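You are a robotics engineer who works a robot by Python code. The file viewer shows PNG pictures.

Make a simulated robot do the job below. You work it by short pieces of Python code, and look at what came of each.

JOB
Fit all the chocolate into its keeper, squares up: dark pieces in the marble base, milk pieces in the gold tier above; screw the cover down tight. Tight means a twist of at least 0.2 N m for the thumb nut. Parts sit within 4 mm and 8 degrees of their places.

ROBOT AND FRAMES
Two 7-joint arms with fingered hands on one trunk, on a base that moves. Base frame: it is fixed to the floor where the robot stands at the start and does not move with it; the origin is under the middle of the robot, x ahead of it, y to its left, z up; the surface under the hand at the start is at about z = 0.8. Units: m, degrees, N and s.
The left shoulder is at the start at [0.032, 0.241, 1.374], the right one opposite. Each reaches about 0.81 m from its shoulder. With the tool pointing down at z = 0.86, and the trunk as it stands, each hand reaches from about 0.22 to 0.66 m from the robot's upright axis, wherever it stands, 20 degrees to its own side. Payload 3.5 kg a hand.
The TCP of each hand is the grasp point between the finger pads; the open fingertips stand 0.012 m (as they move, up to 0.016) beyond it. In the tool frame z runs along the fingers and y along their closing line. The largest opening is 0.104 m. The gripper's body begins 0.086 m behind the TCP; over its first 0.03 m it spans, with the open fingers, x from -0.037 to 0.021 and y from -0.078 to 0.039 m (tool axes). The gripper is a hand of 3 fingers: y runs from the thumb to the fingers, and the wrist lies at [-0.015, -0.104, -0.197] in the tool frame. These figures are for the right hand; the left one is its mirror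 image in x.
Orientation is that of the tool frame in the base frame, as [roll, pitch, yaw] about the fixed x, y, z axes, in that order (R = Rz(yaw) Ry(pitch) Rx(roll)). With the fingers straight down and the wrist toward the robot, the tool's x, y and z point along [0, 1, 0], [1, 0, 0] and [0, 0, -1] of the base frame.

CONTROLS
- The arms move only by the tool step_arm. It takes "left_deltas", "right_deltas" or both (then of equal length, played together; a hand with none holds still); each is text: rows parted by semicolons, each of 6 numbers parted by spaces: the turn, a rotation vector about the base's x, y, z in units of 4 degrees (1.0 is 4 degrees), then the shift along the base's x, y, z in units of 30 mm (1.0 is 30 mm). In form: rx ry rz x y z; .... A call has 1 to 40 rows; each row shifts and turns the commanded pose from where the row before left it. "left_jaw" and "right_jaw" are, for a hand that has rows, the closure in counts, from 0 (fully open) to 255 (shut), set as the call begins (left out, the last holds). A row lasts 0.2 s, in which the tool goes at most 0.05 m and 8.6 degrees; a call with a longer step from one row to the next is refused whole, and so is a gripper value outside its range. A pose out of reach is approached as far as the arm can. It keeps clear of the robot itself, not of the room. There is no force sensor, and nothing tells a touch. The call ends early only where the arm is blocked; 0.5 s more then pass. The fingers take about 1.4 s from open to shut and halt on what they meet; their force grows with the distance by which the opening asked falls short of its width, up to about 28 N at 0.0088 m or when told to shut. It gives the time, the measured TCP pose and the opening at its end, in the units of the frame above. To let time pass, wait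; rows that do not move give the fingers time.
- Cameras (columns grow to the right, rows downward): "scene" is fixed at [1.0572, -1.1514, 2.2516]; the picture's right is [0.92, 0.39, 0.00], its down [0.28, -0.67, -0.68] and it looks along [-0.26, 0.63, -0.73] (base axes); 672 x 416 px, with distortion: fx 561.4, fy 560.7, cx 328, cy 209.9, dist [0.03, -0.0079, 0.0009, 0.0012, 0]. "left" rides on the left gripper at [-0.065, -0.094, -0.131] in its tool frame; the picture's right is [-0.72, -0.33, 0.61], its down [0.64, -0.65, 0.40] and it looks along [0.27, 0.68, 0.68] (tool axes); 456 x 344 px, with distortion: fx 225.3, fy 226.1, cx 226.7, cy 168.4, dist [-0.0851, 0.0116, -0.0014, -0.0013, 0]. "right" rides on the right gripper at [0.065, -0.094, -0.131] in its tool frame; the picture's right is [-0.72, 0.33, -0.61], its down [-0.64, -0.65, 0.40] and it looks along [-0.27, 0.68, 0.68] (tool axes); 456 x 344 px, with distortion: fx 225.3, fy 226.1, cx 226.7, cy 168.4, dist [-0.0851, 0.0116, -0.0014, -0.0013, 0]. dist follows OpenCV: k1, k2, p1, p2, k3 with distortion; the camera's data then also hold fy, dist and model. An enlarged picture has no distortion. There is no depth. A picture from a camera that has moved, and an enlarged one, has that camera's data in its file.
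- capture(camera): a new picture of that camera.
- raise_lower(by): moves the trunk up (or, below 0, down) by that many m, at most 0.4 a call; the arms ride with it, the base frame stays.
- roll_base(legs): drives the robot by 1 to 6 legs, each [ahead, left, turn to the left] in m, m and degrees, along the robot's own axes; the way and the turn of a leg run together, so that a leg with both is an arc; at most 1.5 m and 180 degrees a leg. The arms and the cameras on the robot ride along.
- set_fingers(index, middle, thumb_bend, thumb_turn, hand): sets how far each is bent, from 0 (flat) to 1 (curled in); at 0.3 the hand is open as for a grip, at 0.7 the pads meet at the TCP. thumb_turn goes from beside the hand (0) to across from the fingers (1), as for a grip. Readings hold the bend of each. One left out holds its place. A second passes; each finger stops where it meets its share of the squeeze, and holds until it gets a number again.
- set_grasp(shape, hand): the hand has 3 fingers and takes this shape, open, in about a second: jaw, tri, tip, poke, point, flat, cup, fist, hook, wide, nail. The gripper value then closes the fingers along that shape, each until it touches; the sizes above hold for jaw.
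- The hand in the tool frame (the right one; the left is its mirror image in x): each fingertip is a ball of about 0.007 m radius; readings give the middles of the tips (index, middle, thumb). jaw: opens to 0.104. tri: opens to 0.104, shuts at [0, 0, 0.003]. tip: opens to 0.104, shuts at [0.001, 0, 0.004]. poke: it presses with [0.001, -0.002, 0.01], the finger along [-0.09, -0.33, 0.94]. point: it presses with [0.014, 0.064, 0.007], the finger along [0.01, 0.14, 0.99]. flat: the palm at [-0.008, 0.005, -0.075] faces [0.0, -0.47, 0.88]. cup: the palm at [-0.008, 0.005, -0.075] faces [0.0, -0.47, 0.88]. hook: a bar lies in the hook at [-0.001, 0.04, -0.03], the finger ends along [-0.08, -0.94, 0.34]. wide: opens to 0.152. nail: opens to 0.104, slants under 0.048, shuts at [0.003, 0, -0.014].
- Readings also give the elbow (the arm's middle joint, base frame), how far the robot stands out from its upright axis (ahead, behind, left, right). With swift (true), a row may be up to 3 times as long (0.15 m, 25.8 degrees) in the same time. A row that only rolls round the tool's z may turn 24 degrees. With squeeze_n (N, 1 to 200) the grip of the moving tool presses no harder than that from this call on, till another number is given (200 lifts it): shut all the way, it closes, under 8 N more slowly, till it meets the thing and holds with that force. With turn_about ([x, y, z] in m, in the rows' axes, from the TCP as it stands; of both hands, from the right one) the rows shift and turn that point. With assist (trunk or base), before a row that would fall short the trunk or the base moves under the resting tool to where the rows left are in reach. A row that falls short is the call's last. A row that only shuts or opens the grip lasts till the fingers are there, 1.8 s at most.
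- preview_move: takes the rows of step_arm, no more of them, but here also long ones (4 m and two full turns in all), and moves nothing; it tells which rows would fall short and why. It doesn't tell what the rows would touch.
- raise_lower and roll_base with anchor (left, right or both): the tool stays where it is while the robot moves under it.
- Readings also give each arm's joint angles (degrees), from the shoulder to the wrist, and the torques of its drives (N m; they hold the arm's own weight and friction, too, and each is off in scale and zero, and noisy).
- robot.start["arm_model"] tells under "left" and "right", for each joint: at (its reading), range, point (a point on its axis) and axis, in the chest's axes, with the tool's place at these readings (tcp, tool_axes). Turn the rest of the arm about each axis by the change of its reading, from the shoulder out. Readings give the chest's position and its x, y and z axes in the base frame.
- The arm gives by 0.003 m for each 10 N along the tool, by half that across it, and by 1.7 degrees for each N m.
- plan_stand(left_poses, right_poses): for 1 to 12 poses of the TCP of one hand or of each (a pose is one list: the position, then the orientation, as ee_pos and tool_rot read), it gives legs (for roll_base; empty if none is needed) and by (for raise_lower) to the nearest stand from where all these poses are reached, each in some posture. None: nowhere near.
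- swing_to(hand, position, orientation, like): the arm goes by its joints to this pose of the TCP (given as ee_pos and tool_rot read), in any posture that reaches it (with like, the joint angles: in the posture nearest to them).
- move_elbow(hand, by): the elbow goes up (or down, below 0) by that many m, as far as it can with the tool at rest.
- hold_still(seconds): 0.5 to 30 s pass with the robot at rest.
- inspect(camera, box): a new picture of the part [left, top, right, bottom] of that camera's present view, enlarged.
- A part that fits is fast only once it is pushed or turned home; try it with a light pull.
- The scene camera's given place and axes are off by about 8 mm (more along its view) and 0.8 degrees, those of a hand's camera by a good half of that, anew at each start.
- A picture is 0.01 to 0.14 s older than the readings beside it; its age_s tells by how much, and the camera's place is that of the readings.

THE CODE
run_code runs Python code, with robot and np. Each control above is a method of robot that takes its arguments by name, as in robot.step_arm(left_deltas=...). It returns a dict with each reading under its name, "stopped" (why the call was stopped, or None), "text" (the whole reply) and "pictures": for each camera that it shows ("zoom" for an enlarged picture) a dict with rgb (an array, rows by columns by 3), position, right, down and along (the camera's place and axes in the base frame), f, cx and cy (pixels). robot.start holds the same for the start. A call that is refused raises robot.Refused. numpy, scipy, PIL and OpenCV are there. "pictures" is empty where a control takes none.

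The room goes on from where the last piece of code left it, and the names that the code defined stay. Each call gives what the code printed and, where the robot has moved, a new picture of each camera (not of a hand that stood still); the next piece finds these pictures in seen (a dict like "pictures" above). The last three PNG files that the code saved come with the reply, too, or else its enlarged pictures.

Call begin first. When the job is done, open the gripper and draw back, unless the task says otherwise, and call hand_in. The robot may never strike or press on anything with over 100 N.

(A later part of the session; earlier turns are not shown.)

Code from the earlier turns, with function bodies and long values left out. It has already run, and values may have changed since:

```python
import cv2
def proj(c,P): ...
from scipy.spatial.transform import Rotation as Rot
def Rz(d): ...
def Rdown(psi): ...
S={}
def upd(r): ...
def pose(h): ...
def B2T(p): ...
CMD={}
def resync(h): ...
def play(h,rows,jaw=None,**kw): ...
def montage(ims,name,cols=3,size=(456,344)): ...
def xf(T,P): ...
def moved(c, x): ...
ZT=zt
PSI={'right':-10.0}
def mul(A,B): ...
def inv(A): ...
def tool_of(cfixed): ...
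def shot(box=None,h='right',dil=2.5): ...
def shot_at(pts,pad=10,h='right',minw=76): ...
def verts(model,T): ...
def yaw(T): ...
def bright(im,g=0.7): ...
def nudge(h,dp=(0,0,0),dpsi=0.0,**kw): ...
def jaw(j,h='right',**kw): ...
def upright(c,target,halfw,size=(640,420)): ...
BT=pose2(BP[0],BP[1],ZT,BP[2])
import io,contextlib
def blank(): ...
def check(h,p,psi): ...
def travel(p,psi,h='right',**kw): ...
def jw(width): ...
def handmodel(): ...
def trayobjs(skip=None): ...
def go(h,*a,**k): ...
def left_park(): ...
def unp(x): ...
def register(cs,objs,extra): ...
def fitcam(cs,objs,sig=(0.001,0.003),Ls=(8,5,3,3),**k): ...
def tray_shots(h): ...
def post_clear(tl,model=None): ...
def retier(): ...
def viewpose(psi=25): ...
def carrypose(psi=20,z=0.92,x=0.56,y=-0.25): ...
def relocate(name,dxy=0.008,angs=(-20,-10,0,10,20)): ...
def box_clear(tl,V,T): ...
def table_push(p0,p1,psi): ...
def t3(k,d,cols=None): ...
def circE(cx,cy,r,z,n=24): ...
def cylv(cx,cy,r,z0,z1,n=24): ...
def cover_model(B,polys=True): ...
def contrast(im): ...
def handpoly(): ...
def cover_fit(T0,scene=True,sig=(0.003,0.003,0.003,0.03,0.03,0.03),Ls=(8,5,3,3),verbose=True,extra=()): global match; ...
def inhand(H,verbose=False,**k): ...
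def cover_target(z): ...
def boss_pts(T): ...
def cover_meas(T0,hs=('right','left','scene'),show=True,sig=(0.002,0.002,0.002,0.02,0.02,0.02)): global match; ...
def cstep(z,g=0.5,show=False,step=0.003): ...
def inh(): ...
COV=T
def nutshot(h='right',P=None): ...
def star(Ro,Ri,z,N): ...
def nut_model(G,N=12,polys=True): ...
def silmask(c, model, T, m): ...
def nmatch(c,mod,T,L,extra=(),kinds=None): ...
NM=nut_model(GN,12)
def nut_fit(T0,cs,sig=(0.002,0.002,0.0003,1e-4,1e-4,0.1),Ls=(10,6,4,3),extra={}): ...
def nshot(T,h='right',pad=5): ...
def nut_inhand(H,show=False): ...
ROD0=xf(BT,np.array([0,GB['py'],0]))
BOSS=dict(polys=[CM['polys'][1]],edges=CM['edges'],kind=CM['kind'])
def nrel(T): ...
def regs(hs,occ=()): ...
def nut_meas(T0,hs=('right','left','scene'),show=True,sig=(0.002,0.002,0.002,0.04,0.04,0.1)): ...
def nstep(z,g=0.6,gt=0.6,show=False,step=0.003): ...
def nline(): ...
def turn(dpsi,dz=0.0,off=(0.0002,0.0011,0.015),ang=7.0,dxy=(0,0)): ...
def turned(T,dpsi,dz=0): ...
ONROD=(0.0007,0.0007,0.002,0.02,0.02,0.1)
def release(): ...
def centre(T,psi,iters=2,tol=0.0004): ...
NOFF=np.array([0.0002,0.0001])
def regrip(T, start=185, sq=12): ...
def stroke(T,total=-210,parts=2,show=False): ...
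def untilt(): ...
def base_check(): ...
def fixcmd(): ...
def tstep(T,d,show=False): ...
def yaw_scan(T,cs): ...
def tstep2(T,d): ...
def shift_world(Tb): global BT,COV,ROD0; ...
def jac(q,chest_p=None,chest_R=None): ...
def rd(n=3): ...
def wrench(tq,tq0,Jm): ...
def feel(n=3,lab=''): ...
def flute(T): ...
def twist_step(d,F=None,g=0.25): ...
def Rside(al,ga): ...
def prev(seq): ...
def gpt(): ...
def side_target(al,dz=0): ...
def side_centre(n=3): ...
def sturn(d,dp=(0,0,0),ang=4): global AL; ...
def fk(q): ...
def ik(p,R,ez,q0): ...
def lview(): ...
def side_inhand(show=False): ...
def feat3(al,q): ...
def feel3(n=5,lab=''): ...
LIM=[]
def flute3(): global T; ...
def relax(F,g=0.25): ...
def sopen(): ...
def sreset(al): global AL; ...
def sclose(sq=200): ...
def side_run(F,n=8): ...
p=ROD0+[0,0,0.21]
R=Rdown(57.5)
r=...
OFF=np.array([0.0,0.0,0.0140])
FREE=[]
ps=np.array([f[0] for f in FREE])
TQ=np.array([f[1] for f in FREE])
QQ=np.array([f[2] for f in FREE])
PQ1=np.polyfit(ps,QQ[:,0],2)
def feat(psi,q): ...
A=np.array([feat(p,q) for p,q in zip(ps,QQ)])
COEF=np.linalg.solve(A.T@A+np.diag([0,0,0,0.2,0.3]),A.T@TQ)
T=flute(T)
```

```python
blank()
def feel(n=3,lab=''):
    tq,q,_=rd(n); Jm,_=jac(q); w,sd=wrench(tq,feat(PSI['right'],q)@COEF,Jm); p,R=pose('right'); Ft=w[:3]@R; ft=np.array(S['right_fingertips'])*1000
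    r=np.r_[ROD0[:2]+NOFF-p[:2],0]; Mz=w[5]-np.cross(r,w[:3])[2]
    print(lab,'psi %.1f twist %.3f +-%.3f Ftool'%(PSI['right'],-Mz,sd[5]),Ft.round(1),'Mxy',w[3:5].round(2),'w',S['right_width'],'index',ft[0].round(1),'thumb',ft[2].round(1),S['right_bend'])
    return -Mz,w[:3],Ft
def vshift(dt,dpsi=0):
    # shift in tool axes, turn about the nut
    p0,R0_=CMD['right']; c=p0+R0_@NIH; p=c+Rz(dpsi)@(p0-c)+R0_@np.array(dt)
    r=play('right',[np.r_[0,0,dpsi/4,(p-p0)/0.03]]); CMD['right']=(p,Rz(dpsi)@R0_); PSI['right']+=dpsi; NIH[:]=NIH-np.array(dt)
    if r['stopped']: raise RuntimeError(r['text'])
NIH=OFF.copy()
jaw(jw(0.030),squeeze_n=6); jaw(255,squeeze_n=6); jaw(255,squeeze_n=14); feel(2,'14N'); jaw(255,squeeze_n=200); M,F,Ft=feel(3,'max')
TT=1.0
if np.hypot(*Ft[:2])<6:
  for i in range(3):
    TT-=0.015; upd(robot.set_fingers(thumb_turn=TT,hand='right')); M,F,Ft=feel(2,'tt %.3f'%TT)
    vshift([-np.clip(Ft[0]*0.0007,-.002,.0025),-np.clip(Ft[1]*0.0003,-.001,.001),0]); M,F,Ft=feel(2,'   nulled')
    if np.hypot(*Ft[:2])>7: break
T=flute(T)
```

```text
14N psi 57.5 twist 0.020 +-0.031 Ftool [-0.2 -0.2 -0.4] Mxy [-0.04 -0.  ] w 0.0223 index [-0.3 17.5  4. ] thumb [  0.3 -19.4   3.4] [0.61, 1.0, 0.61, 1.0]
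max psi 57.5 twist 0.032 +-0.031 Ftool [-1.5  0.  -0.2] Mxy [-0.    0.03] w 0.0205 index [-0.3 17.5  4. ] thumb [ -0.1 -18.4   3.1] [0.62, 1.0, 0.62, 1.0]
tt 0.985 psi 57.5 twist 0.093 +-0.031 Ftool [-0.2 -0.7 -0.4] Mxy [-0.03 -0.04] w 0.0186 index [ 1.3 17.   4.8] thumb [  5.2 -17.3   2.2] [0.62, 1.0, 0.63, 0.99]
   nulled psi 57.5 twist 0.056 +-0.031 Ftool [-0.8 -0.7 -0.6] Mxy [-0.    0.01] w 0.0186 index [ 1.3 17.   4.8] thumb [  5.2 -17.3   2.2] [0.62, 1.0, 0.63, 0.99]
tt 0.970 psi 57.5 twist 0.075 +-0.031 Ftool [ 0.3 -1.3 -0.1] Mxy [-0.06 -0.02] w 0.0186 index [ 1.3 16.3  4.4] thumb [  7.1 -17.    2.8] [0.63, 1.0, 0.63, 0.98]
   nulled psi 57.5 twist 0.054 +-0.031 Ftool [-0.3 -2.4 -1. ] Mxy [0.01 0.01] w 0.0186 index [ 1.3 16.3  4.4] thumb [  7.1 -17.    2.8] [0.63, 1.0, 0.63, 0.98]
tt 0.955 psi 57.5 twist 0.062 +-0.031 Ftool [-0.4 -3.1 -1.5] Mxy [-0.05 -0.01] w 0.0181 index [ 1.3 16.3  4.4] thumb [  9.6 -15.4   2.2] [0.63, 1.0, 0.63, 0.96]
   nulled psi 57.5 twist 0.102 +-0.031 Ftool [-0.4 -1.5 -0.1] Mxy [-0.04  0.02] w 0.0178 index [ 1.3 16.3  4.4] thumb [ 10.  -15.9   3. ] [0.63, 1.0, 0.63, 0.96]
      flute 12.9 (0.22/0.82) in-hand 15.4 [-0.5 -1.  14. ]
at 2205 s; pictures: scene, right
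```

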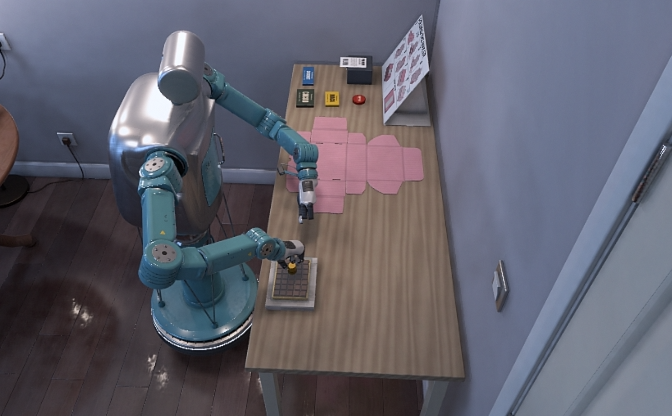

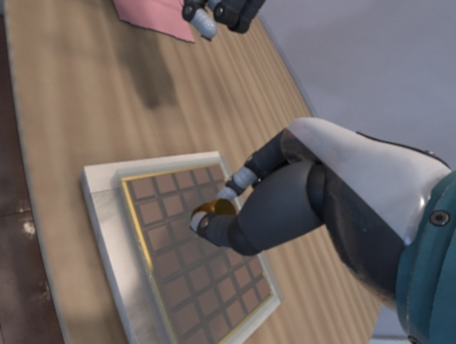

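```python
blank()
def sf(**k): return upd(robot.set_fingers(hand='right',**k))
def scissor_setup(tt,psi,T):
    global OFF
    sf(index=0.52,thumb_bend=0.52); sf(thumb_turn=tt)
    xo=0.5*(1-tt)*0.130; OFF=np.array([xo,-0.0005,0.0140]); NIH[:]=OFF
    fixcmd(); travel(np.r_[ROD0[:2]+NOFF,ZT+0.05907]-Rdown(psi)@OFF,psi,step=0.004)
    print(S['right_fingertips'],S['right_bend'])
    T=centre(T,psi,iters=2,tol=0.0006); fixcmd(); return T
T=scissor_setup(0.91,57.5,T); feel(3,'open')
sf(index=0.58,thumb_bend=0.58); feel(2,'near')
sf(index=0.75,thumb_bend=0.75); M,F,Ft=feel(4,'closed')
T=flute(T); base_check()
montage([bright(c['rgb']) for c in nut_meas.cs],'a.png',3,(480,360))
```

```text
[[0.0057, 0.0291, 0.0042], [-0.0086, -0.003, -0.0577], [0.0116, -0.0323, 0.0026]] [0.52, 1.0, 0.51, 0.93]
nut [ 0.2   0.05 59.05  0.22 -0.21 13.14] r:89/0.82 l:122/0.87 s:121/0.93 | in hand [ 6.1 -0.4 13.8] [-0.4 -0.1] | reg {'r': np.float64(0.91), 'l': np.float64(0.84), 's': np.float64(0.93)}
   centring error [-0.15  0.23  0.17]
open psi 57.5 twist -0.017 +-0.031 Ftool [-0.  -0.3 -0.6] Mxy [0.03 0.03] w 0.048 index [ 5.7 29.1  4.2] thumb [ 11.6 -32.3   2.6] [0.52, 1.0, 0.51, 0.93]
near psi 57.5 twist -0.007 +-0.031 Ftool [0.2 0.  0.1] Mxy [-0.   -0.01] w 0.0361 index [ 6.7 24.4  3.4] thumb [ 11.1 -25.8   3.1] [0.57, 1.0, 0.56, 0.94]
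closed psi 57.5 twist -0.044 +-0.032 Ftool [-0.7  6.6  1.7] Mxy [0.06 0.07] w 0.0174 index [ 7.1 17.5  4.5] thumb [ 12.2 -13.7   3.3] [0.61, 1.0, 0.69, 0.96]
      flute 15.2 (0.38/0.84) in-hand 17.7 [ 5.3  2.2 13.9]
   marble moved [-0.18  0.14 -0.  ] yaw -0.03 q 1.00 n 89
at 2213 s; pictures: scene, right, a.png
```

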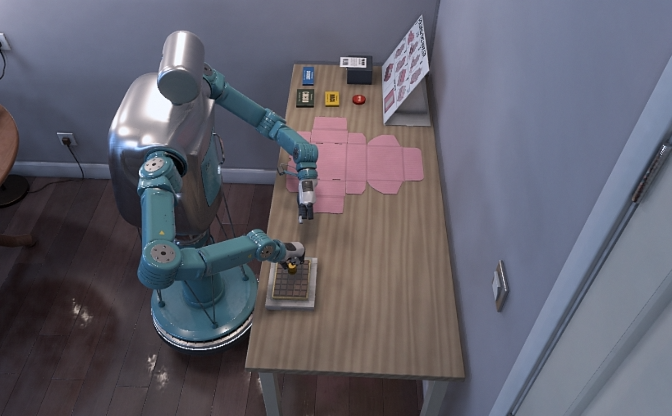

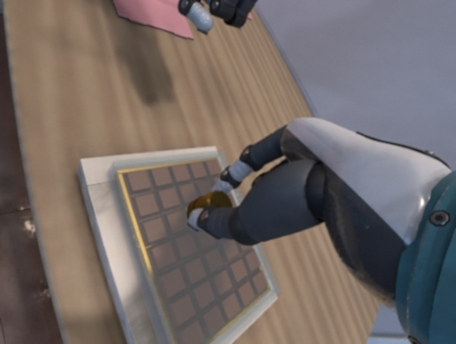

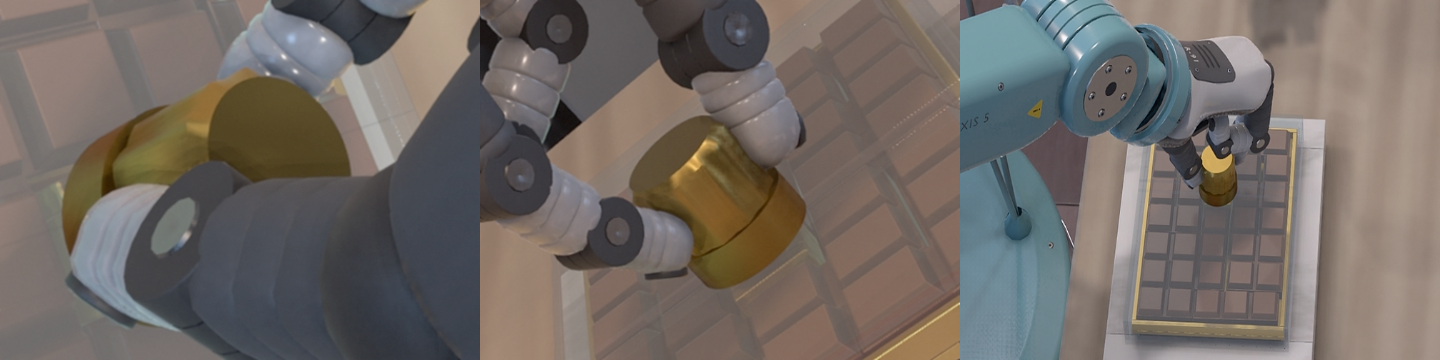

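```python
blank()
sf(index=0.52,thumb_bend=0.52)
upd(robot.set_grasp(shape='tip',hand='right')); jaw(jw(0.044),squeeze_n=10)
OFF=np.array([0.0,0.0,0.0170]); NIH[:]=OFF
with contextlib.redirect_stdout(io.StringIO()): T=nut_meas(T,show=False,sig=ONROD)
fixcmd(); travel(np.r_[ROD0[:2]+NOFF,ZT+0.05907]-Rdown(57.5)@OFF,57.5,step=0.004); T=centre(T,57.5,iters=2,tol=0.0006); fixcmd(); feel(3,'open'); T=flute(T)
jaw(jw(0.030),squeeze_n=6); jaw(255,squeeze_n=6); jaw(255,squeeze_n=14); jaw(255,squeeze_n=200); M,F,Ft=feel(3,'max')
z0=pose('right')[0][2]
for i in range(8):
    vshift([0,0,0.0015]); M,F,Ft=feel(2,'down %.1f/%.1f'%(1.5*(i+1),(z0-pose('right')[0][2])*1000))
    if z0-pose('right')[0][2]>0.005 or np.hypot(*Ft[:2])>8 or Ft[2]>40: break
T=flute(T)
jaw(jw(0.030),squeeze_n=8); jaw(jw(0.044),squeeze_n=8); print(pose('right')[0][2]-ZT)
```

```text
nut [ 0.26 -0.1  59.07  0.24  0.03 12.19] r:109/0.80 l:123/0.85 s:122/0.93 | in hand [-0.7 -0.6 17.5] [-0.3 -0. ] | reg {'r': np.float64(0.9), 'l': np.float64(0.84), 's': np.float64(0.95)}
nut [ 0.21 -0.04 59.09  0.24 -0.12 12.74] r:107/0.86 l:123/0.85 s:122/0.96 | in hand [-0.6 -0.6 16.6] [-0.3 -0.1] | reg {'r': np.float64(0.91), 'l': np.float64(0.86), 's': np.float64(0.95)}
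nut [ 0.21 -0.01 59.08  0.26 -0.11 12.69] r:110/0.86 l:123/0.84 s:122/0.93 | in hand [ 0.  -0.  16.4] [-0.3 -0.1] | reg {'r': np.float64(0.9), 'l': np.float64(0.85), 's': np.float64(0.95)}
   centring error [-0.06  0.02  0.61]
open psi 57.5 twist -0.010 +-0.031 Ftool [ 0.  0. -0.] Mxy [0.03 0.01] w 0.0445 index [ 0.1 28.2  4.1] thumb [  0.2 -29.8   2.6] [0.52, 0.93, 0.54, 1.0]
      flute 12.7 (0.36/1.20) in-hand 15.2 [ 0.2 -0.  16.5]
max psi 57.5 twist -0.027 +-0.031 Ftool [-1.3  1.2 -0.5] Mxy [0.03 0.06] w 0.02 index [ 1.3 16.3  4.3] thumb [ -0.6 -18.2   3.3] [0.63, 1.0, 0.62, 1.0]
down 1.5/0.4 psi 57.5 twist -0.036 +-0.032 Ftool [-2.2  1.7  1.5] Mxy [0.06 0.07] w 0.0196 index [ 0.6 15.7  2.8] thumb [  1.4 -17.2   4. ] [0.64, 1.0, 0.62, 1.0]
down 3.0/2.1 psi 57.5 twist 0.064 +-0.033 Ftool [-3.5  2.4  4.3] Mxy [-0.01  0.06] w 0.0194 index [ 1.5 14.3  2.7] thumb [  1.4 -17.2   4. ] [0.64, 1.0, 0.62, 1.0]
down 4.5/1.8 psi 57.5 twist 0.108 +-0.033 Ftool [-3.4  3.5  6.9] Mxy [0.   0.01] w 0.0194 index [ 1.5 14.3  2.7] thumb [  2.1 -17.4   2.4] [0.64, 1.0, 0.62, 1.0]
down 6.0/2.1 psi 57.5 twist 0.038 +-0.034 Ftool [-3.6  3.6  8.3] Mxy [-0.02  0.04] w 0.0197 index [ 1.5 14.3  2.7] thumb [  2.1 -17.4   2.4] [0.64, 1.0, 0.62, 1.0]
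down 7.5/2.6 psi 57.5 twist 0.077 +-0.035 Ftool [-4.1  4.1  9.8] Mxy [-0.02  0.03] w 0.0201 index [ 1.5 14.3  2.7] thumb [  2.1 -17.4   2.4] [0.65, 1.0, 0.62, 1.0]
down 9.0/4.1 psi 57.5 twist 0.120 +-0.035 Ftool [-5.3  3.7 10.3] Mxy [-0.01  0.02] w 0.0201 index [ 0.6 14.   3.3] thumb [  2.1 -17.4   2.4] [0.65, 1.0, 0.62, 1.0]
down 10.5/5.3 psi 57.5 twist 0.107 +-0.036 Ftool [-5.7  3.  10.6] Mxy [-0.01  0.01] w 0.0201 index [ 0.6 14.   3.3] thumb [  2.1 -17.4   2.4] [0.66, 1.0, 0.62, 1.0]
      flute 10.9 (0.22/1.02) in-hand 13.4 [-3.4 -0.7 12.7]
0.06630397725437953
at 2233 s; pictures: scene, right
```

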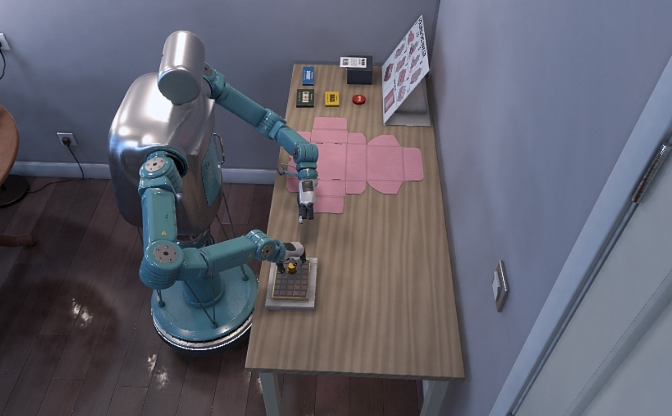

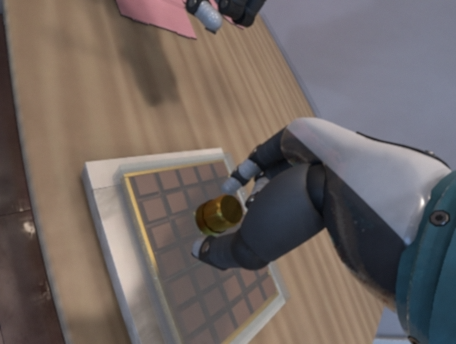

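```python
blank()
fixcmd_=pose('right')[0]; CMD['right']=(fixcmd_.copy(),CMD['right'][1])
travel(ROD0+[0,0,0.105],57.5,step=0.008)
upd(robot.set_grasp(shape='poke',hand='right')); print(S['right_fingertips'],S['right_bend'],S['right_width'])
jaw(255,squeeze_n=200); print(S['right_fingertips'],S['right_bend'],S['right_width'])
```

```text
[[0.0012, 0.0068, 0.0051], [-0.0088, -0.0023, -0.0412], [0.0113, 0.0008, -0.0398]] [0.66, 0.89, 1.0, 0.93] 0.0002
[[0.0021, 0.0012, 0.0028], [-0.0097, -0.0039, -0.0465], [0.0057, -0.0029, -0.0405]] [0.71, 0.93, 1.0, 1.0] 0.0002
at 2237 s; pictures: scene, right
```

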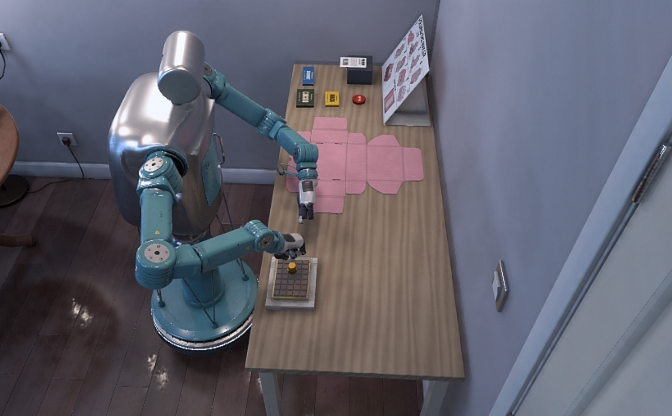

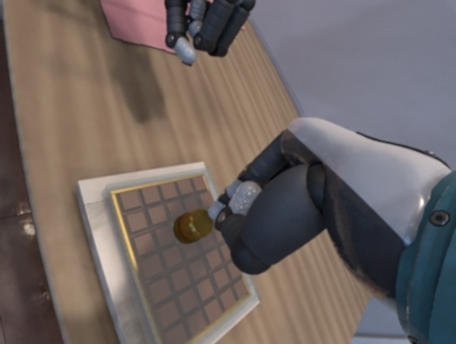

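```python
blank()
upd(robot.set_grasp(shape='tip',hand='right')); jaw(jw(0.036),squeeze_n=200); upd(robot.hold_still(seconds=0.5)); print(S['right_fingertips'])
OFF=np.array([0.0,0.0,0.0165]); NIH[:]=OFF
travel(np.r_[ROD0[:2]+NOFF,ZT+0.05907]-Rdown(57.5)@OFF,57.5,step=0.005); T=centre(T,57.5,iters=2,tol=0.0006); fixcmd(); feel(3,'open')
vshift([0,-0.005,0])
for i in range(8):
    M,F,Ft=feel(2,'lean')
    if Ft[1]<-6: break
    vshift([0,-0.0012,0])
for i in range(6):
    vshift([0,0,0.001]); M,F,Ft=feel(3,'down')
for i in range(7):
    vshift([0,0,-0.001]); M,F,Ft=feel(3,'up')
vshift([0,NIH[1],0]); feel(2,'free'); base_check();
```

```text
[[-0.0001, 0.025, 0.0042], [-0.0097, -0.0039, -0.0465], [0.0003, -0.0272, 0.0029]]
nut [ 0.24  0.06 59.04  0.28 -0.29 13.16] r:80/0.88 l:123/0.84 s:123/0.92 | in hand [ 1.  -1.  15.3] [-0.5 -0.2] | reg {'r': np.float64(0.91), 'l': np.float64(0.83), 's': np.float64(0.93)}
nut [ 0.26 -0.03 59.02  0.26 -0.08 12.33] r:80/0.88 l:123/0.85 s:122/0.93 | in hand [ 0.2 -0.2 16.3] [-0.4 -0. ] | reg {'r': np.float64(0.91), 'l': np.float64(0.84), 's': np.float64(0.94)}
   centring error [-0.29 -0.03  0.2 ]
open psi 57.5 twist 0.013 +-0.031 Ftool [ 0.1 -0.4 -0.8] Mxy [-0.02 -0.01] w 0.0368 index [-0.1 25.   4.2] thumb [  0.3 -27.2   2.9] [0.56, 0.93, 0.56, 1.0]
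lean psi 57.5 twist 0.023 +-0.031 Ftool [0.3 0.4 0.6] Mxy [-0.04 -0.02] w 0.0368 index [-0.1 25.   4.2] thumb [  0.3 -27.2   2.9] [0.56, 0.93, 0.56, 1.0]
lean psi 57.5 twist -0.019 +-0.031 Ftool [ 0.3 -0.3 -0. ] Mxy [ 0.02 -0.  ] w 0.0369 index [-0.1 25.   4.2] thumb [  0.3 -27.2   2.9] [0.55, 0.93, 0.56, 1.0]
lean psi 57.5 twist -0.035 +-0.031 Ftool [-0.4 -0.5  0. ] Mxy [0.02 0.07] w 0.037 index [ 0.6 26.5  3.4] thumb [  0.3 -27.2   2.9] [0.55, 0.93, 0.56, 1.0]
lean psi 57.5 twist -0.037 +-0.031 Ftool [-0.1 -1.5  0.3] Mxy [0.04 0.02] w 0.0373 index [-0.5 27.   3.7] thumb [  0.3 -27.2   2.9] [0.54, 0.93, 0.56, 1.0]
lean psi 57.5 twist 0.014 +-0.031 Ftool [-0.1 -3.  -0.3] Mxy [-0.03  0.  ] w 0.0371 index [-0.5 27.   3.7] thumb [  0.3 -27.2   2.9] [0.54, 0.93, 0.56, 1.0]
lean psi 57.5 twist 0.045 +-0.032 Ftool [ 0.  -5.5 -1.2] Mxy [-0.  0.] w 0.0378 index [ 0.5 25.3  3.2] thumb [  0.3 -27.2   2.9] [0.55, 0.93, 0.56, 1.0]
lean psi 57.5 twist 0.098 +-0.032 Ftool [ 0.1 -6.2 -1.1] Mxy [-0.05 -0.06] w 0.0374 index [ 0.3 27.2  3.8] thumb [  0.3 -27.2   2.9] [0.54, 0.93, 0.56, 1.0]
down psi 57.5 twist 0.067 +-0.032 Ftool [ 0.5 -7.   0.7] Mxy [-0.04 -0.03] w 0.0373 index [ 0.6 26.1  3.4] thumb [  0.3 -27.2   2.9] [0.55, 0.93, 0.56, 1.0]
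down psi 57.5 twist 0.107 +-0.033 Ftool [ 1.1 -8.5  1. ] Mxy [-0.05 -0.09] w 0.038 index [ 0.6 26.1  3.4] thumb [  0.3 -27.2   2.9] [0.55, 0.93, 0.56, 1.0]
down psi 57.5 twist 0.073 +-0.033 Ftool [ 0.8 -8.   1.9] Mxy [-0.04 -0.03] w 0.0348 index [-1.5 25.4  4.3] thumb [  0.3 -27.2   2.9] [0.55, 0.93, 0.56, 1.0]
down psi 57.5 twist 0.113 +-0.033 Ftool [ 1.5 -7.5  3. ] Mxy [-0.06 -0.07] w 0.0378 index [-0.4 24.5  3.3] thumb [  0.3 -27.2   2.9] [0.56, 0.93, 0.56, 1.0]
down psi 57.5 twist 0.101 +-0.033 Ftool [ 0.7 -6.9  3.5] Mxy [-0.06 -0.06] w 0.0363 index [ 0.  26.2  4.3] thumb [  0.3 -27.2   2.9] [0.55, 0.93, 0.56, 1.0]
down psi 57.5 twist 0.063 +-0.033 Ftool [ 0.6 -7.5  2.1] Mxy [-0.01 -0.02] w 0.0374 index [ 0.  26.2  4.3] thumb [  0.3 -27.2   2.9] [0.55, 0.93, 0.56, 1.0]
up psi 57.5 twist 0.063 +-0.033 Ftool [ 0.8 -7.1  2. ] Mxy [-0.04 -0.03] w 0.0355 index [-0.4 25.3  4.3] thumb [  0.3 -27.2   2.9] [0.55, 0.93, 0.56, 1.0]
up psi 57.5 twist 0.040 +-0.033 Ftool [ 0.3 -8.8 -0.5] Mxy [-0.03 -0.02] w 0.0367 index [-0.4 25.3  4.3] thumb [  0.3 -27.2   2.9] [0.54, 0.93, 0.56, 1.0]
up psi 57.5 twist 0.072 +-0.033 Ftool [ 0.4 -8.3 -0.1] Mxy [-0.02 -0.02] w 0.038 index [-0.4 25.3  4.3] thumb [  0.3 -27.2   2.9] [0.55, 0.93, 0.56, 1.0]
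up psi 57.5 twist 0.058 +-0.033 Ftool [ 0.5 -8.4 -0.9] Mxy [-0.04 -0.05] w 0.0358 index [ 0.4 26.   4.3] thumb [  0.3 -27.2   2.9] [0.55, 0.93, 0.56, 1.0]
up psi 57.5 twist 0.045 +-0.032 Ftool [ 0.  -8.7 -2.2] Mxy [-0.02  0.01] w 0.0373 index [-0.2 25.1  3.8] thumb [  0.3 -27.2   2.9] [0.56, 0.93, 0.56, 1.0]
up psi 57.5 twist 0.026 +-0.032 Ftool [ 0.3 -7.9 -2.6] Mxy [-0.02  0.02] w 0.0368 index [ 0.  26.1  3.6] thumb [  0.3 -27.2   2.9] [0.55, 0.93, 0.56, 1.0]
up psi 57.5 twist 0.068 +-0.032 Ftool [ 0.  -9.  -3.9] Mxy [-0.01 -0.02] w 0.0376 index [ 0.  26.1  3.6] thumb [  0.3 -27.2   2.9] [0.55, 0.93, 0.56, 1.0]
free psi 57.5 twist -0.002 +-0.031 Ftool [-0.2 -1.4 -1.3] Mxy [0.02 0.01] w 0.0333 index [-0.2 20.5  3.4] thumb [  0.3 -27.2   2.9] [0.6, 0.93, 0.56, 1.0]
   marble moved [-0.21  0.07 -0.  ] yaw -0.03 q 1.00 n 92
at 2272 s; pictures: scene, right
```

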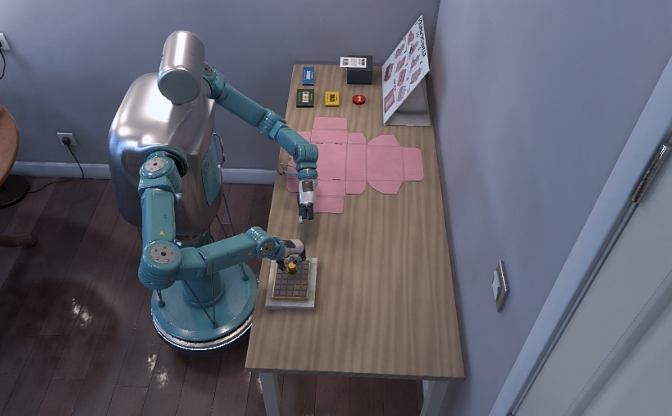

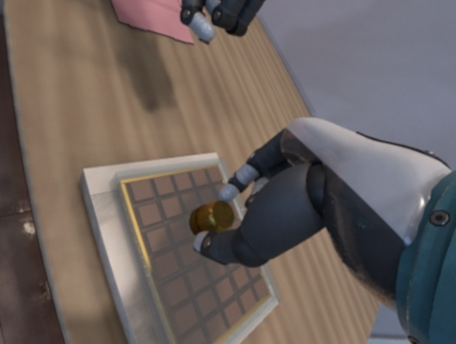

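```python
blank()
import time; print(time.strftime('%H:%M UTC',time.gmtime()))
CMD['right']=(pose('right')[0].copy(),CMD['right'][1])
jaw(jw(0.044),squeeze_n=10)
travel(ROD0+[0,0,0.13],57.5,step=0.012)
travel(ROD0+[0,0,0.13],110,ang=7)
upd(robot.set_grasp(shape='flat',hand='right')); upd(robot.hold_still(seconds=1)); print(S['right_fingertips'],S['right_bend'])
tl=pose('right'); P=xf(tl,np.array([[x,y,z] for x in(-.04,.07) for y in(-.08,.12) for z in(-.15,0)]))
cl=shot_at(P,3,'left',76); cr=shot(None); sc=shot_at(P,3,'scene',112)
montage([bright(cr['rgb']),bright(cl['rgb']),sc['rgb']],'a.png',3,(560,420))
```

```text
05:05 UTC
[[0.0121, 0.0976, -0.0249], [-0.0107, 0.1, -0.0115], [0.0397, 0.0567, -0.0467]] [0.0, 0.03, 0.32, 0.0]
Traceback (most recent call last):
  File "code186", line 10, in <module>
    montage([bright(cr['rgb']),bright(cl['rgb']),sc['rgb']],'a.png',3,(560,420))
                                      ~~^^^^^^^
TypeError: 'NoneType' object is not subscriptable
at 2278 s; pictures: scene, right
```

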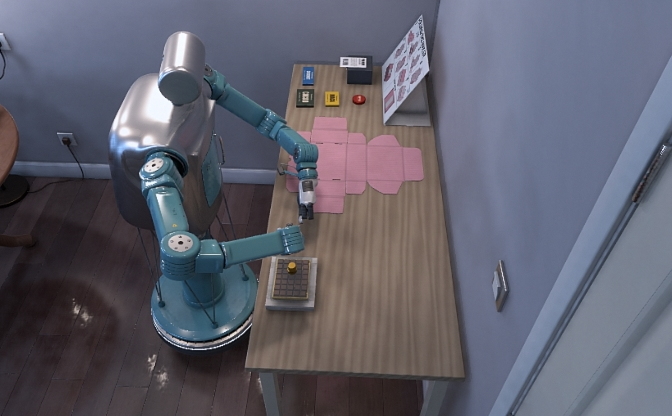

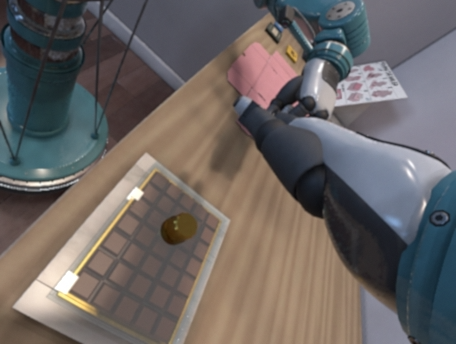

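```python
blank()
travel(ROD0+[0,0,0.10],110,step=0.01); travel(ROD0+[0,0,0.10],20,ang=7)
tl=pose('right'); ctr=xf(tl,np.array([0,0.02,-0.07]))
cl=shot(None,'left'); 
P=xf(tl,np.array([[x,y,z] for x in(-.02,.04) for y in(-.07,.11) for z in(-.12,0)]))
sc=shot_at(P,3,'scene',112)
uv=proj(cl,P); print(uv.min(0),uv.max(0))
b=[max(0,uv[:,0].min()),max(0,uv[:,1].min()),min(455,uv[:,0].max()),min(343,uv[:,1].max())]
cz=shot(b,'left')
montage([bright(upright(cz,ctr,0.11,(800,600))['rgb']),sc['rgb']],'a.png',2,(800,600))
print(S['right_fingertips'],S['right_bend'])
```

```text
[113.01639795 -25.00330955] [304.90089387 174.1040286 ]
[[0.0121, 0.0976, -0.0249], [-0.0106, 0.1031, -0.0142], [0.0397, 0.0567, -0.0467]] [0.0, 0.01, 0.32, 0.0]
at 2282 s; pictures: scene, right, a.png
```

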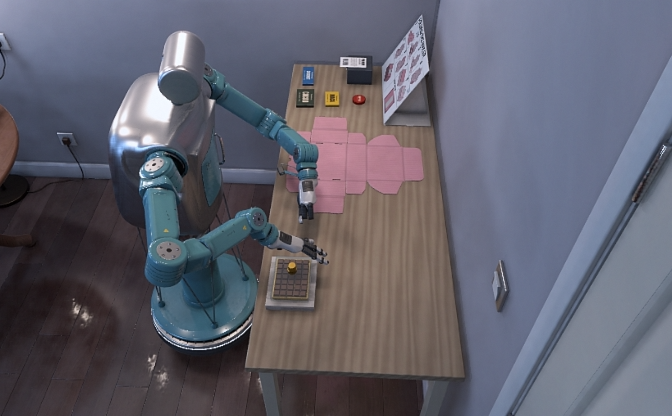

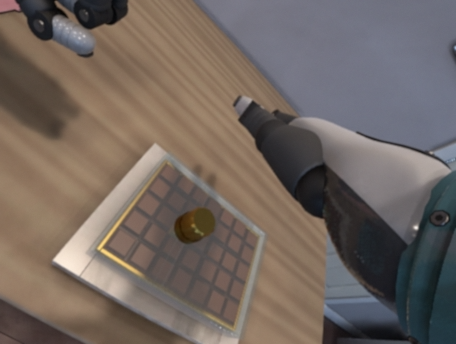

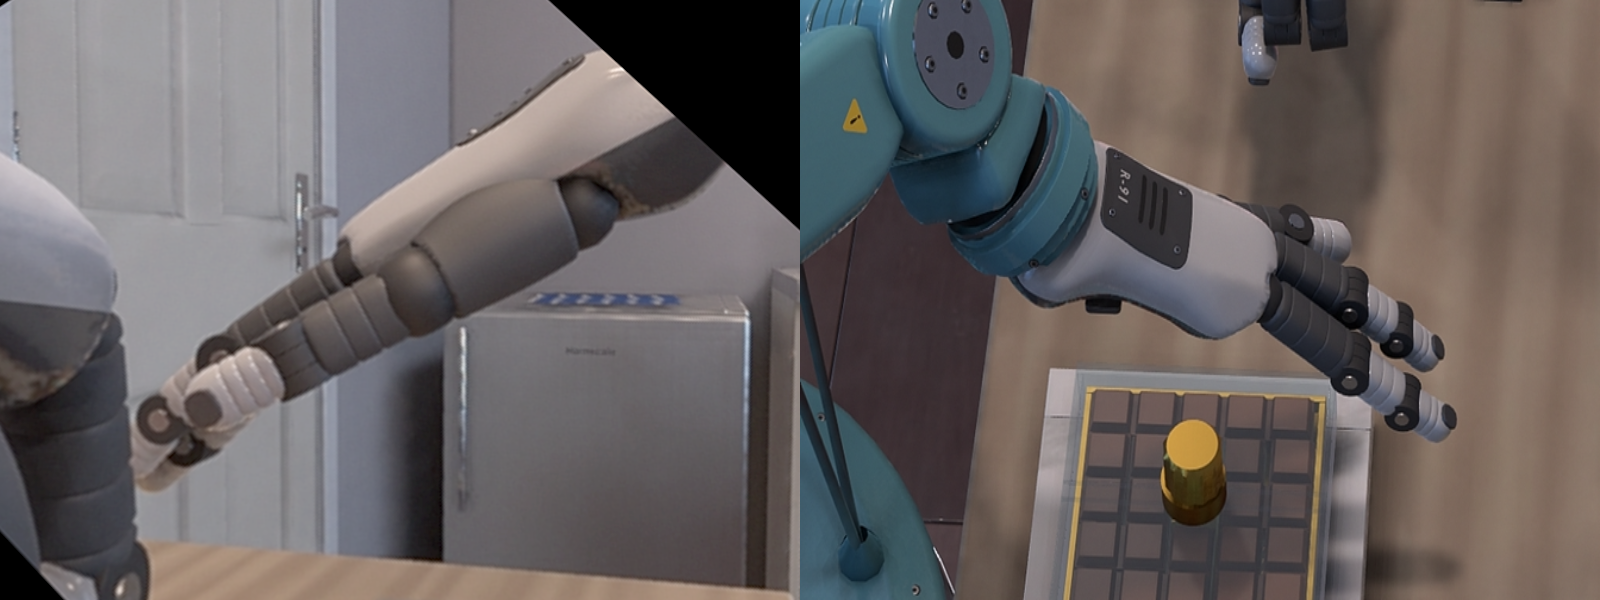

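```python
blank()
sf(index=1.0,middle=1.0,thumb_bend=0.3,thumb_turn=0.0); upd(robot.hold_still(seconds=1.5)); print(S['right_fingertips'],S['right_bend'])
travel(ROD0+[0,0,0.085],20,step=0.005)
def lzoom(pt,half,size=(700,520)):
    cz=shot_at(np.array([pt+[dx,dy,dz] for dx in(-half,half) for dy in(-half,half) for dz in(-half*.7,half*.7)]),1,'left',76); return upright(cz,pt,half,size)
KV=[]
for psi in (210,120,30):
    travel(ROD0+[0,0,0.085],psi,ang=8); tl=pose('right'); c=lzoom(xf(tl,np.array([0,0.012,-0.04])),0.05); KV.append((c,tl))
ims=[]
for c,tl in KV:
    im=bright(c['rgb']).copy()
    for t in S['right_fingertips']: cv2.circle(im,tuple(int(v) for v in proj(c,xf(tl,np.array([t])))[0]),3,(255,0,0),-1)
    for y in (0,0.02,0.04):
        for z in (-0.02,-0.03,-0.04): cv2.circle(im,tuple(int(v) for v in proj(c,xf(tl,np.array([[-0.009,y,z]])))[0]),2,(0,255,0),-1)
    ims.append(im)
montage(ims,'a.png',3,(600,446))
```

```text
[[0.0126, 0.0484, 0.0044], [-0.0112, 0.0458, 0.0129], [0.097, 0.0073, -0.0626]] [0.38, 0.36, 0.33, 0.02]
at 2297 s; pictures: scene, right, a.png
```

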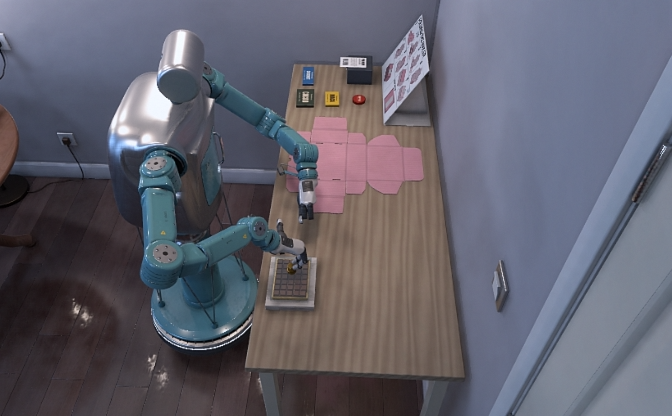

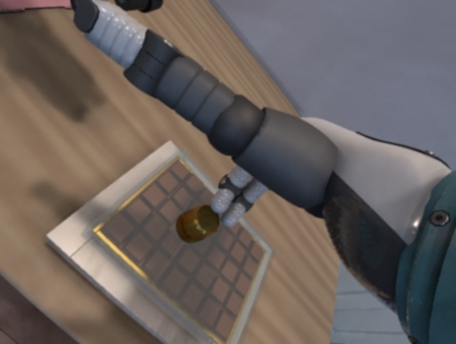

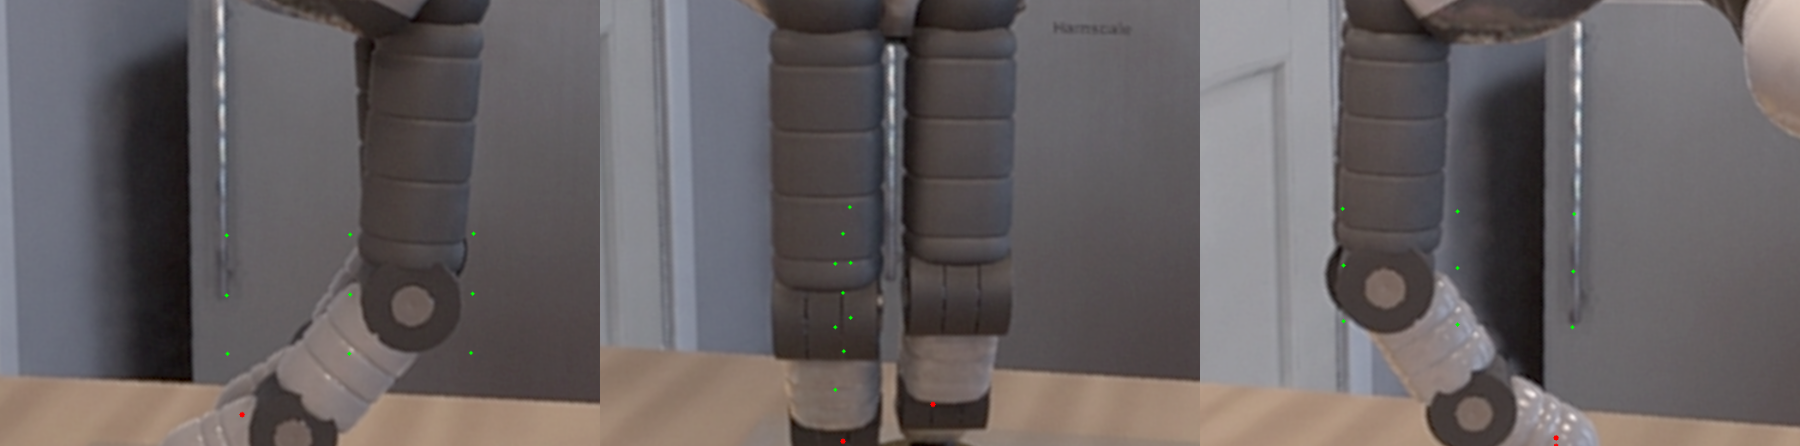

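```python
blank()
print(S['right_fingertips'],S['right_bend'],S['right_joint torques'],pose('right')[0]-[0,0,ZT])
sf(index=0.3,middle=0.3); print(S['right_fingertips'],S['right_bend'],S['right_joint torques'])
nudge('right',[0,0,0.04],step=0.01)
Tb=base_check()
```

```text
[[0.0056, 0.0019, -0.0048], [-0.0102, 0.0026, 0.002], [0.1079, -0.029, -0.0806]] [0.74, 0.71, 0.33, 0.01] [1.51, -2.39, 2.09, 2.96, 1.03, 0.65, 0.08] [ 0.5453     -0.2334      0.08840398]
[[0.0054, 0.0228, 0.0035], [-0.0099, 0.0216, 0.0056], [0.1079, -0.029, -0.0806]] [0.58, 0.58, 0.33, 0.01] [5.07, -1.03, 6.71, 0.5, -0.26, 0.41, -0.04]
   marble moved [-1.36 -0.24 -0.  ] yaw 0.47 q 1.00 n 96
at 2300 s; pictures: scene, right
```

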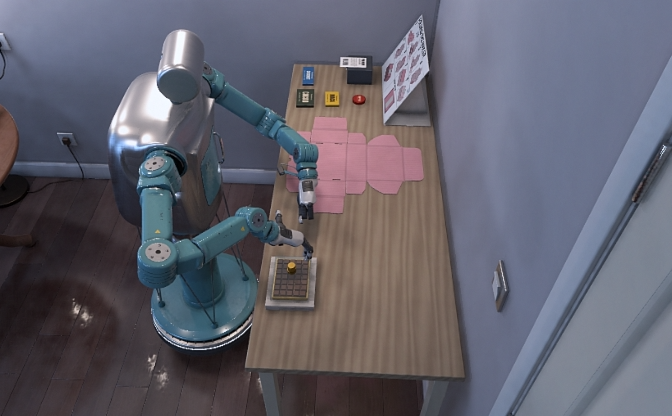

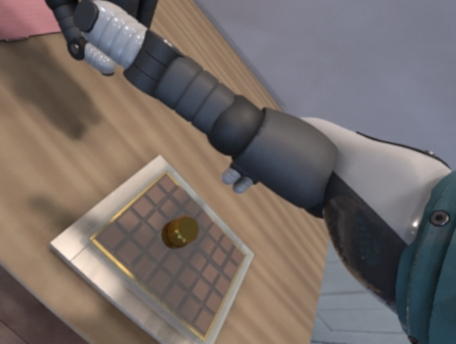

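```python
blank()
Tb0=(BT[0]+[-0.00015,0.00005,0],Rz(-0.02)@BT[1])
D=shift_world(mul(mul(Tb,inv(Tb0)),BT))
def flute_ls(T,show=False):
    # nut angle from the left camera (and scene for place), right hand out of the way
    hm=handmodel(); tl=pose('right'); Tn=(np.r_[ROD0[:2]+NOFF,ZT+0.05907],Rz(yaw(T)))
    x=register(tray_shots('left'),trayobjs(),[(NM,Tn),(BOSS,COV),(hm,tl)]); out=[]
    for k in range(3):
        cl=moved(shot_at(verts(NM,Tn),6,'left',76),x)
        Tl=nut_fit(Tn,[cl],sig=(0.0005,0.0005,0.0003,0.003,0.003,0.02),Ls=(5,3,3)); o,a,b=yaw_scan(Tl,[cl])
        Tl=nut_fit((Tl[0],Rz(o)@Tl[1]),[cl],sig=(0.0005,0.0005,0.0003,0.003,0.003,0.1),Ls=(3,3)); out.append(yaw(Tl))
    LIM.append(bright(upright(cl,ROD0+[0,0,.068],0.03,(400,300))['rgb']))
    print('   flute vs marble',[round((y-yaw(BT)+20.4)%30,1) for y in out],'(%.2f/%.2f)'%(a,b),'z %.2f'%((Tl[0][2]-ZT)*1000)); return (Tn[0],Rz(out[-1]))
T=flute_ls(T)
for i in range(8):
    sf(index=1.0,middle=1.0); print(S['right_bend'],S['right_fingertips'])
    if min(S['right_bend'][:2])>0.97: break
montage([LIM[-10],LIM[-1]],'a.png',2,(400,300))
```

```text
flute vs marble [np.float64(12.9), np.float64(13.0), np.float64(12.9)] (0.16/0.78) z 58.87
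[0.67, 0.59, 0.33, 0.01] [[0.0077, 0.0135, 0.0019], [-0.011, 0.0218, 0.0028], [0.1083, -0.0279, -0.0803]]
[0.78, 0.76, 0.33, 0.01] [[0.0048, -0.0103, -0.0105], [-0.0106, -0.0022, -0.0082], [0.1078, -0.0294, -0.0794]]
[0.83, 0.86, 0.33, 0.01] [[0.0034, -0.0173, -0.0202], [-0.0089, -0.0174, -0.0286], [0.1078, -0.0294, -0.0794]]
[0.86, 0.91, 0.33, 0.01] [[0.004, -0.0182, -0.0282], [-0.0099, -0.0181, -0.0401], [0.1078, -0.0294, -0.0794]]
[0.89, 0.95, 0.33, 0.01] [[0.0037, -0.0181, -0.0345], [-0.0096, -0.0147, -0.0484], [0.1078, -0.0294, -0.0794]]
[0.92, 0.98, 0.33, 0.01] [[0.0035, -0.0163, -0.0427], [-0.0104, -0.0112, -0.0547], [0.1078, -0.0294, -0.0794]]
[0.96, 1.0, 0.33, 0.01] [[0.0047, -0.012, -0.0511], [-0.0099, -0.0067, -0.0583], [0.1078, -0.0294, -0.0794]]
[0.98, 1.0, 0.33, 0.01] [[0.0049, -0.0087, -0.0549], [-0.0099, -0.0067, -0.0583], [0.1078, -0.0294, -0.0794]]
at 2310 s; pictures: scene, right, a.png
```

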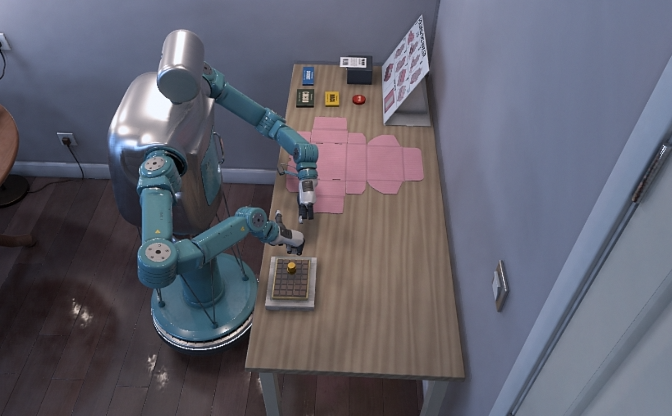

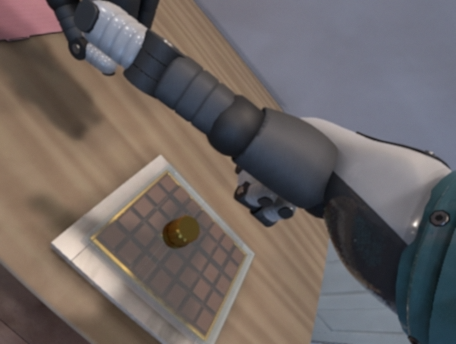

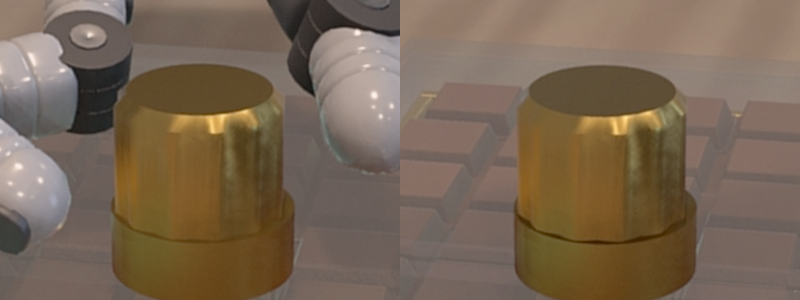

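```python
blank()
sf(index=1.0,middle=1.0); print(S['right_bend'],S['right_fingertips'])
CMD['right']=(pose('right')[0].copy(),CMD['right'][1])
travel(ROD0+[0,0,0.10],30,step=0.008)
KV=[]
for psi in (30,120,210):
    travel(ROD0+[0,0,0.10],psi,ang=8); tl=pose('right'); c=lzoom(xf(tl,np.array([0,0.005,-0.045])),0.045); KV.append((c,tool_of(shot(None))))
ims=[]
for (c,tl),x in zip(KV,(0.007,None,-0.010)):
    im=bright(c['rgb']).copy()
    for t in S['right_fingertips']: cv2.circle(im,tuple(int(v) for v in proj(c,xf(tl,np.array([t])))[0]),3,(255,0,0),-1)
    G=[[x,y,z] for y in (-0.02,-0.01,0,0.01,0.02) for z in (-0.02,-0.03,-0.04)] if x else [[xx,0.01,z] for xx in (-.02,-.01,0,.01,.02) for z in (-0.02,-0.03,-0.04)]
    for g in G: cv2.circle(im,tuple(int(v) for v in proj(c,xf(tl,np.array([g])))[0]),2,(0,255,0),-1)
    ims.append(im)
montage(ims,'a.png',3,(620,460))
```

```text
[1.0, 1.0, 0.33, 0.01] [[0.0047, -0.0061, -0.0585], [-0.0099, -0.0067, -0.0583], [0.1078, -0.0294, -0.0794]]
at 2318 s; pictures: scene, right, a.png
```

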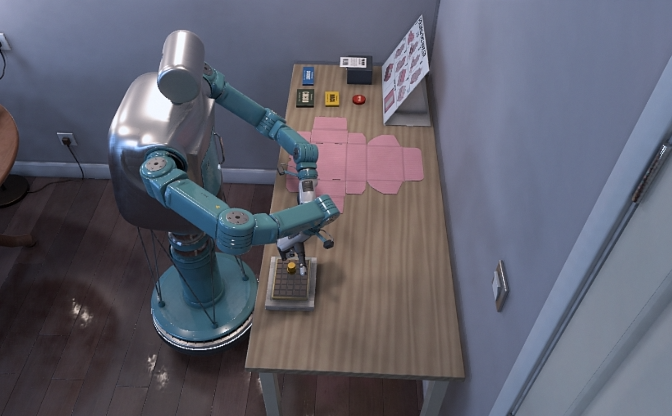

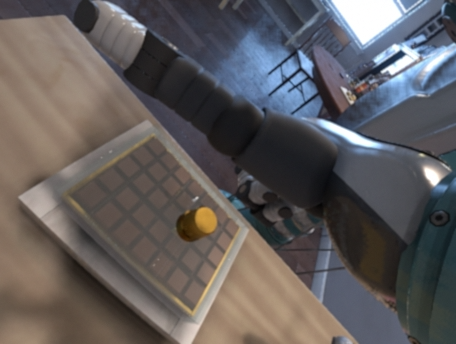

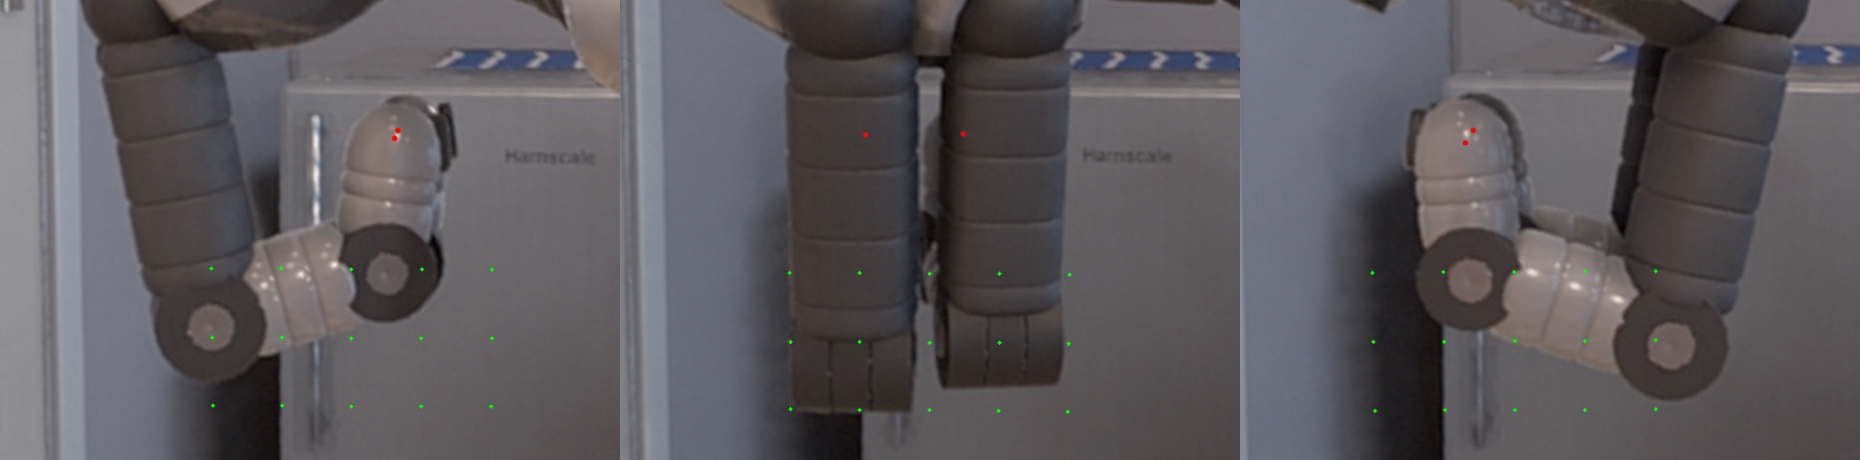

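```python
blank()
KI=np.array([0.0095,0.020,-0.0315]); KM=np.array([-0.0105,0.022,-0.0285])
ph=np.array([0,-0.025,-0.0075]); ph/=np.linalg.norm(ph)
dK=(KI-KM)/np.linalg.norm(KI-KM); nK=np.cross(dK,-ph); nK/=np.linalg.norm(nK); nK*=np.sign(nK[2]); print(nK)
KP=0.5*(KI+KM)+ph*0.011+nK*0.0078; print(KP)
xK=dK; yK=np.cross(nK,xK); RK=np.c_[xK,yK,nK]          # knuckle frame in the tool frame
NTOP=0.05907+0.01877
def kpose(psi,h): R=Rdown(psi)@RK.T; return np.r_[ROD0[:2]+NOFF,ZT+NTOP+h]-R@KP,R
travel(ROD0+[0,0,0.10],105,ang=8)
print(prev([kpose(105,0.03),kpose(105,0.0),kpose(55,-0.02)]))
go('right',*kpose(105,0.025),step=0.008,ang=4,quiet=True); go('right',*kpose(105,0.005),step=0.005,quiet=True)
print(S['right_joint angles'],B2T(S['right_elbow']).round(3),S['right_joint torques'],(pose('right')[0]-CMD['right'][0]).round(4))
def kview():
    top=np.r_[ROD0[:2]+NOFF,ZT+NTOP]
    cl=lzoom(top,0.035,(560,420)); cr=shot_at(np.array([top+[dx,dy,dz] for dx in(-.025,.025) for dy in(-.025,.025) for dz in(-.02,.02)]),2,'right',76); sc=shot_at(np.array([top]),30,'scene',112)
    return [bright(cl['rgb']),bright(upright(cr,top,0.035,(560,420))['rgb']),sc['rgb']]
montage(kview(),'a.png',3,(560,420))
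```

```text
[ 0.11418736 -0.28546841  0.95156137]
[ 0.00039066  0.00823726 -0.02573865]
every row is in reach
[82.4, 78.0, -102.7, 99.5, 146.7, -41.7, -100.3] [ 0.158 -0.631  1.148] [5.18, 2.37, 6.72, 0.41, 0.31, 0.06, 0.04] [0.001  0.0002 0.0001]
at 2324 s; pictures: scene, right, a.png
```

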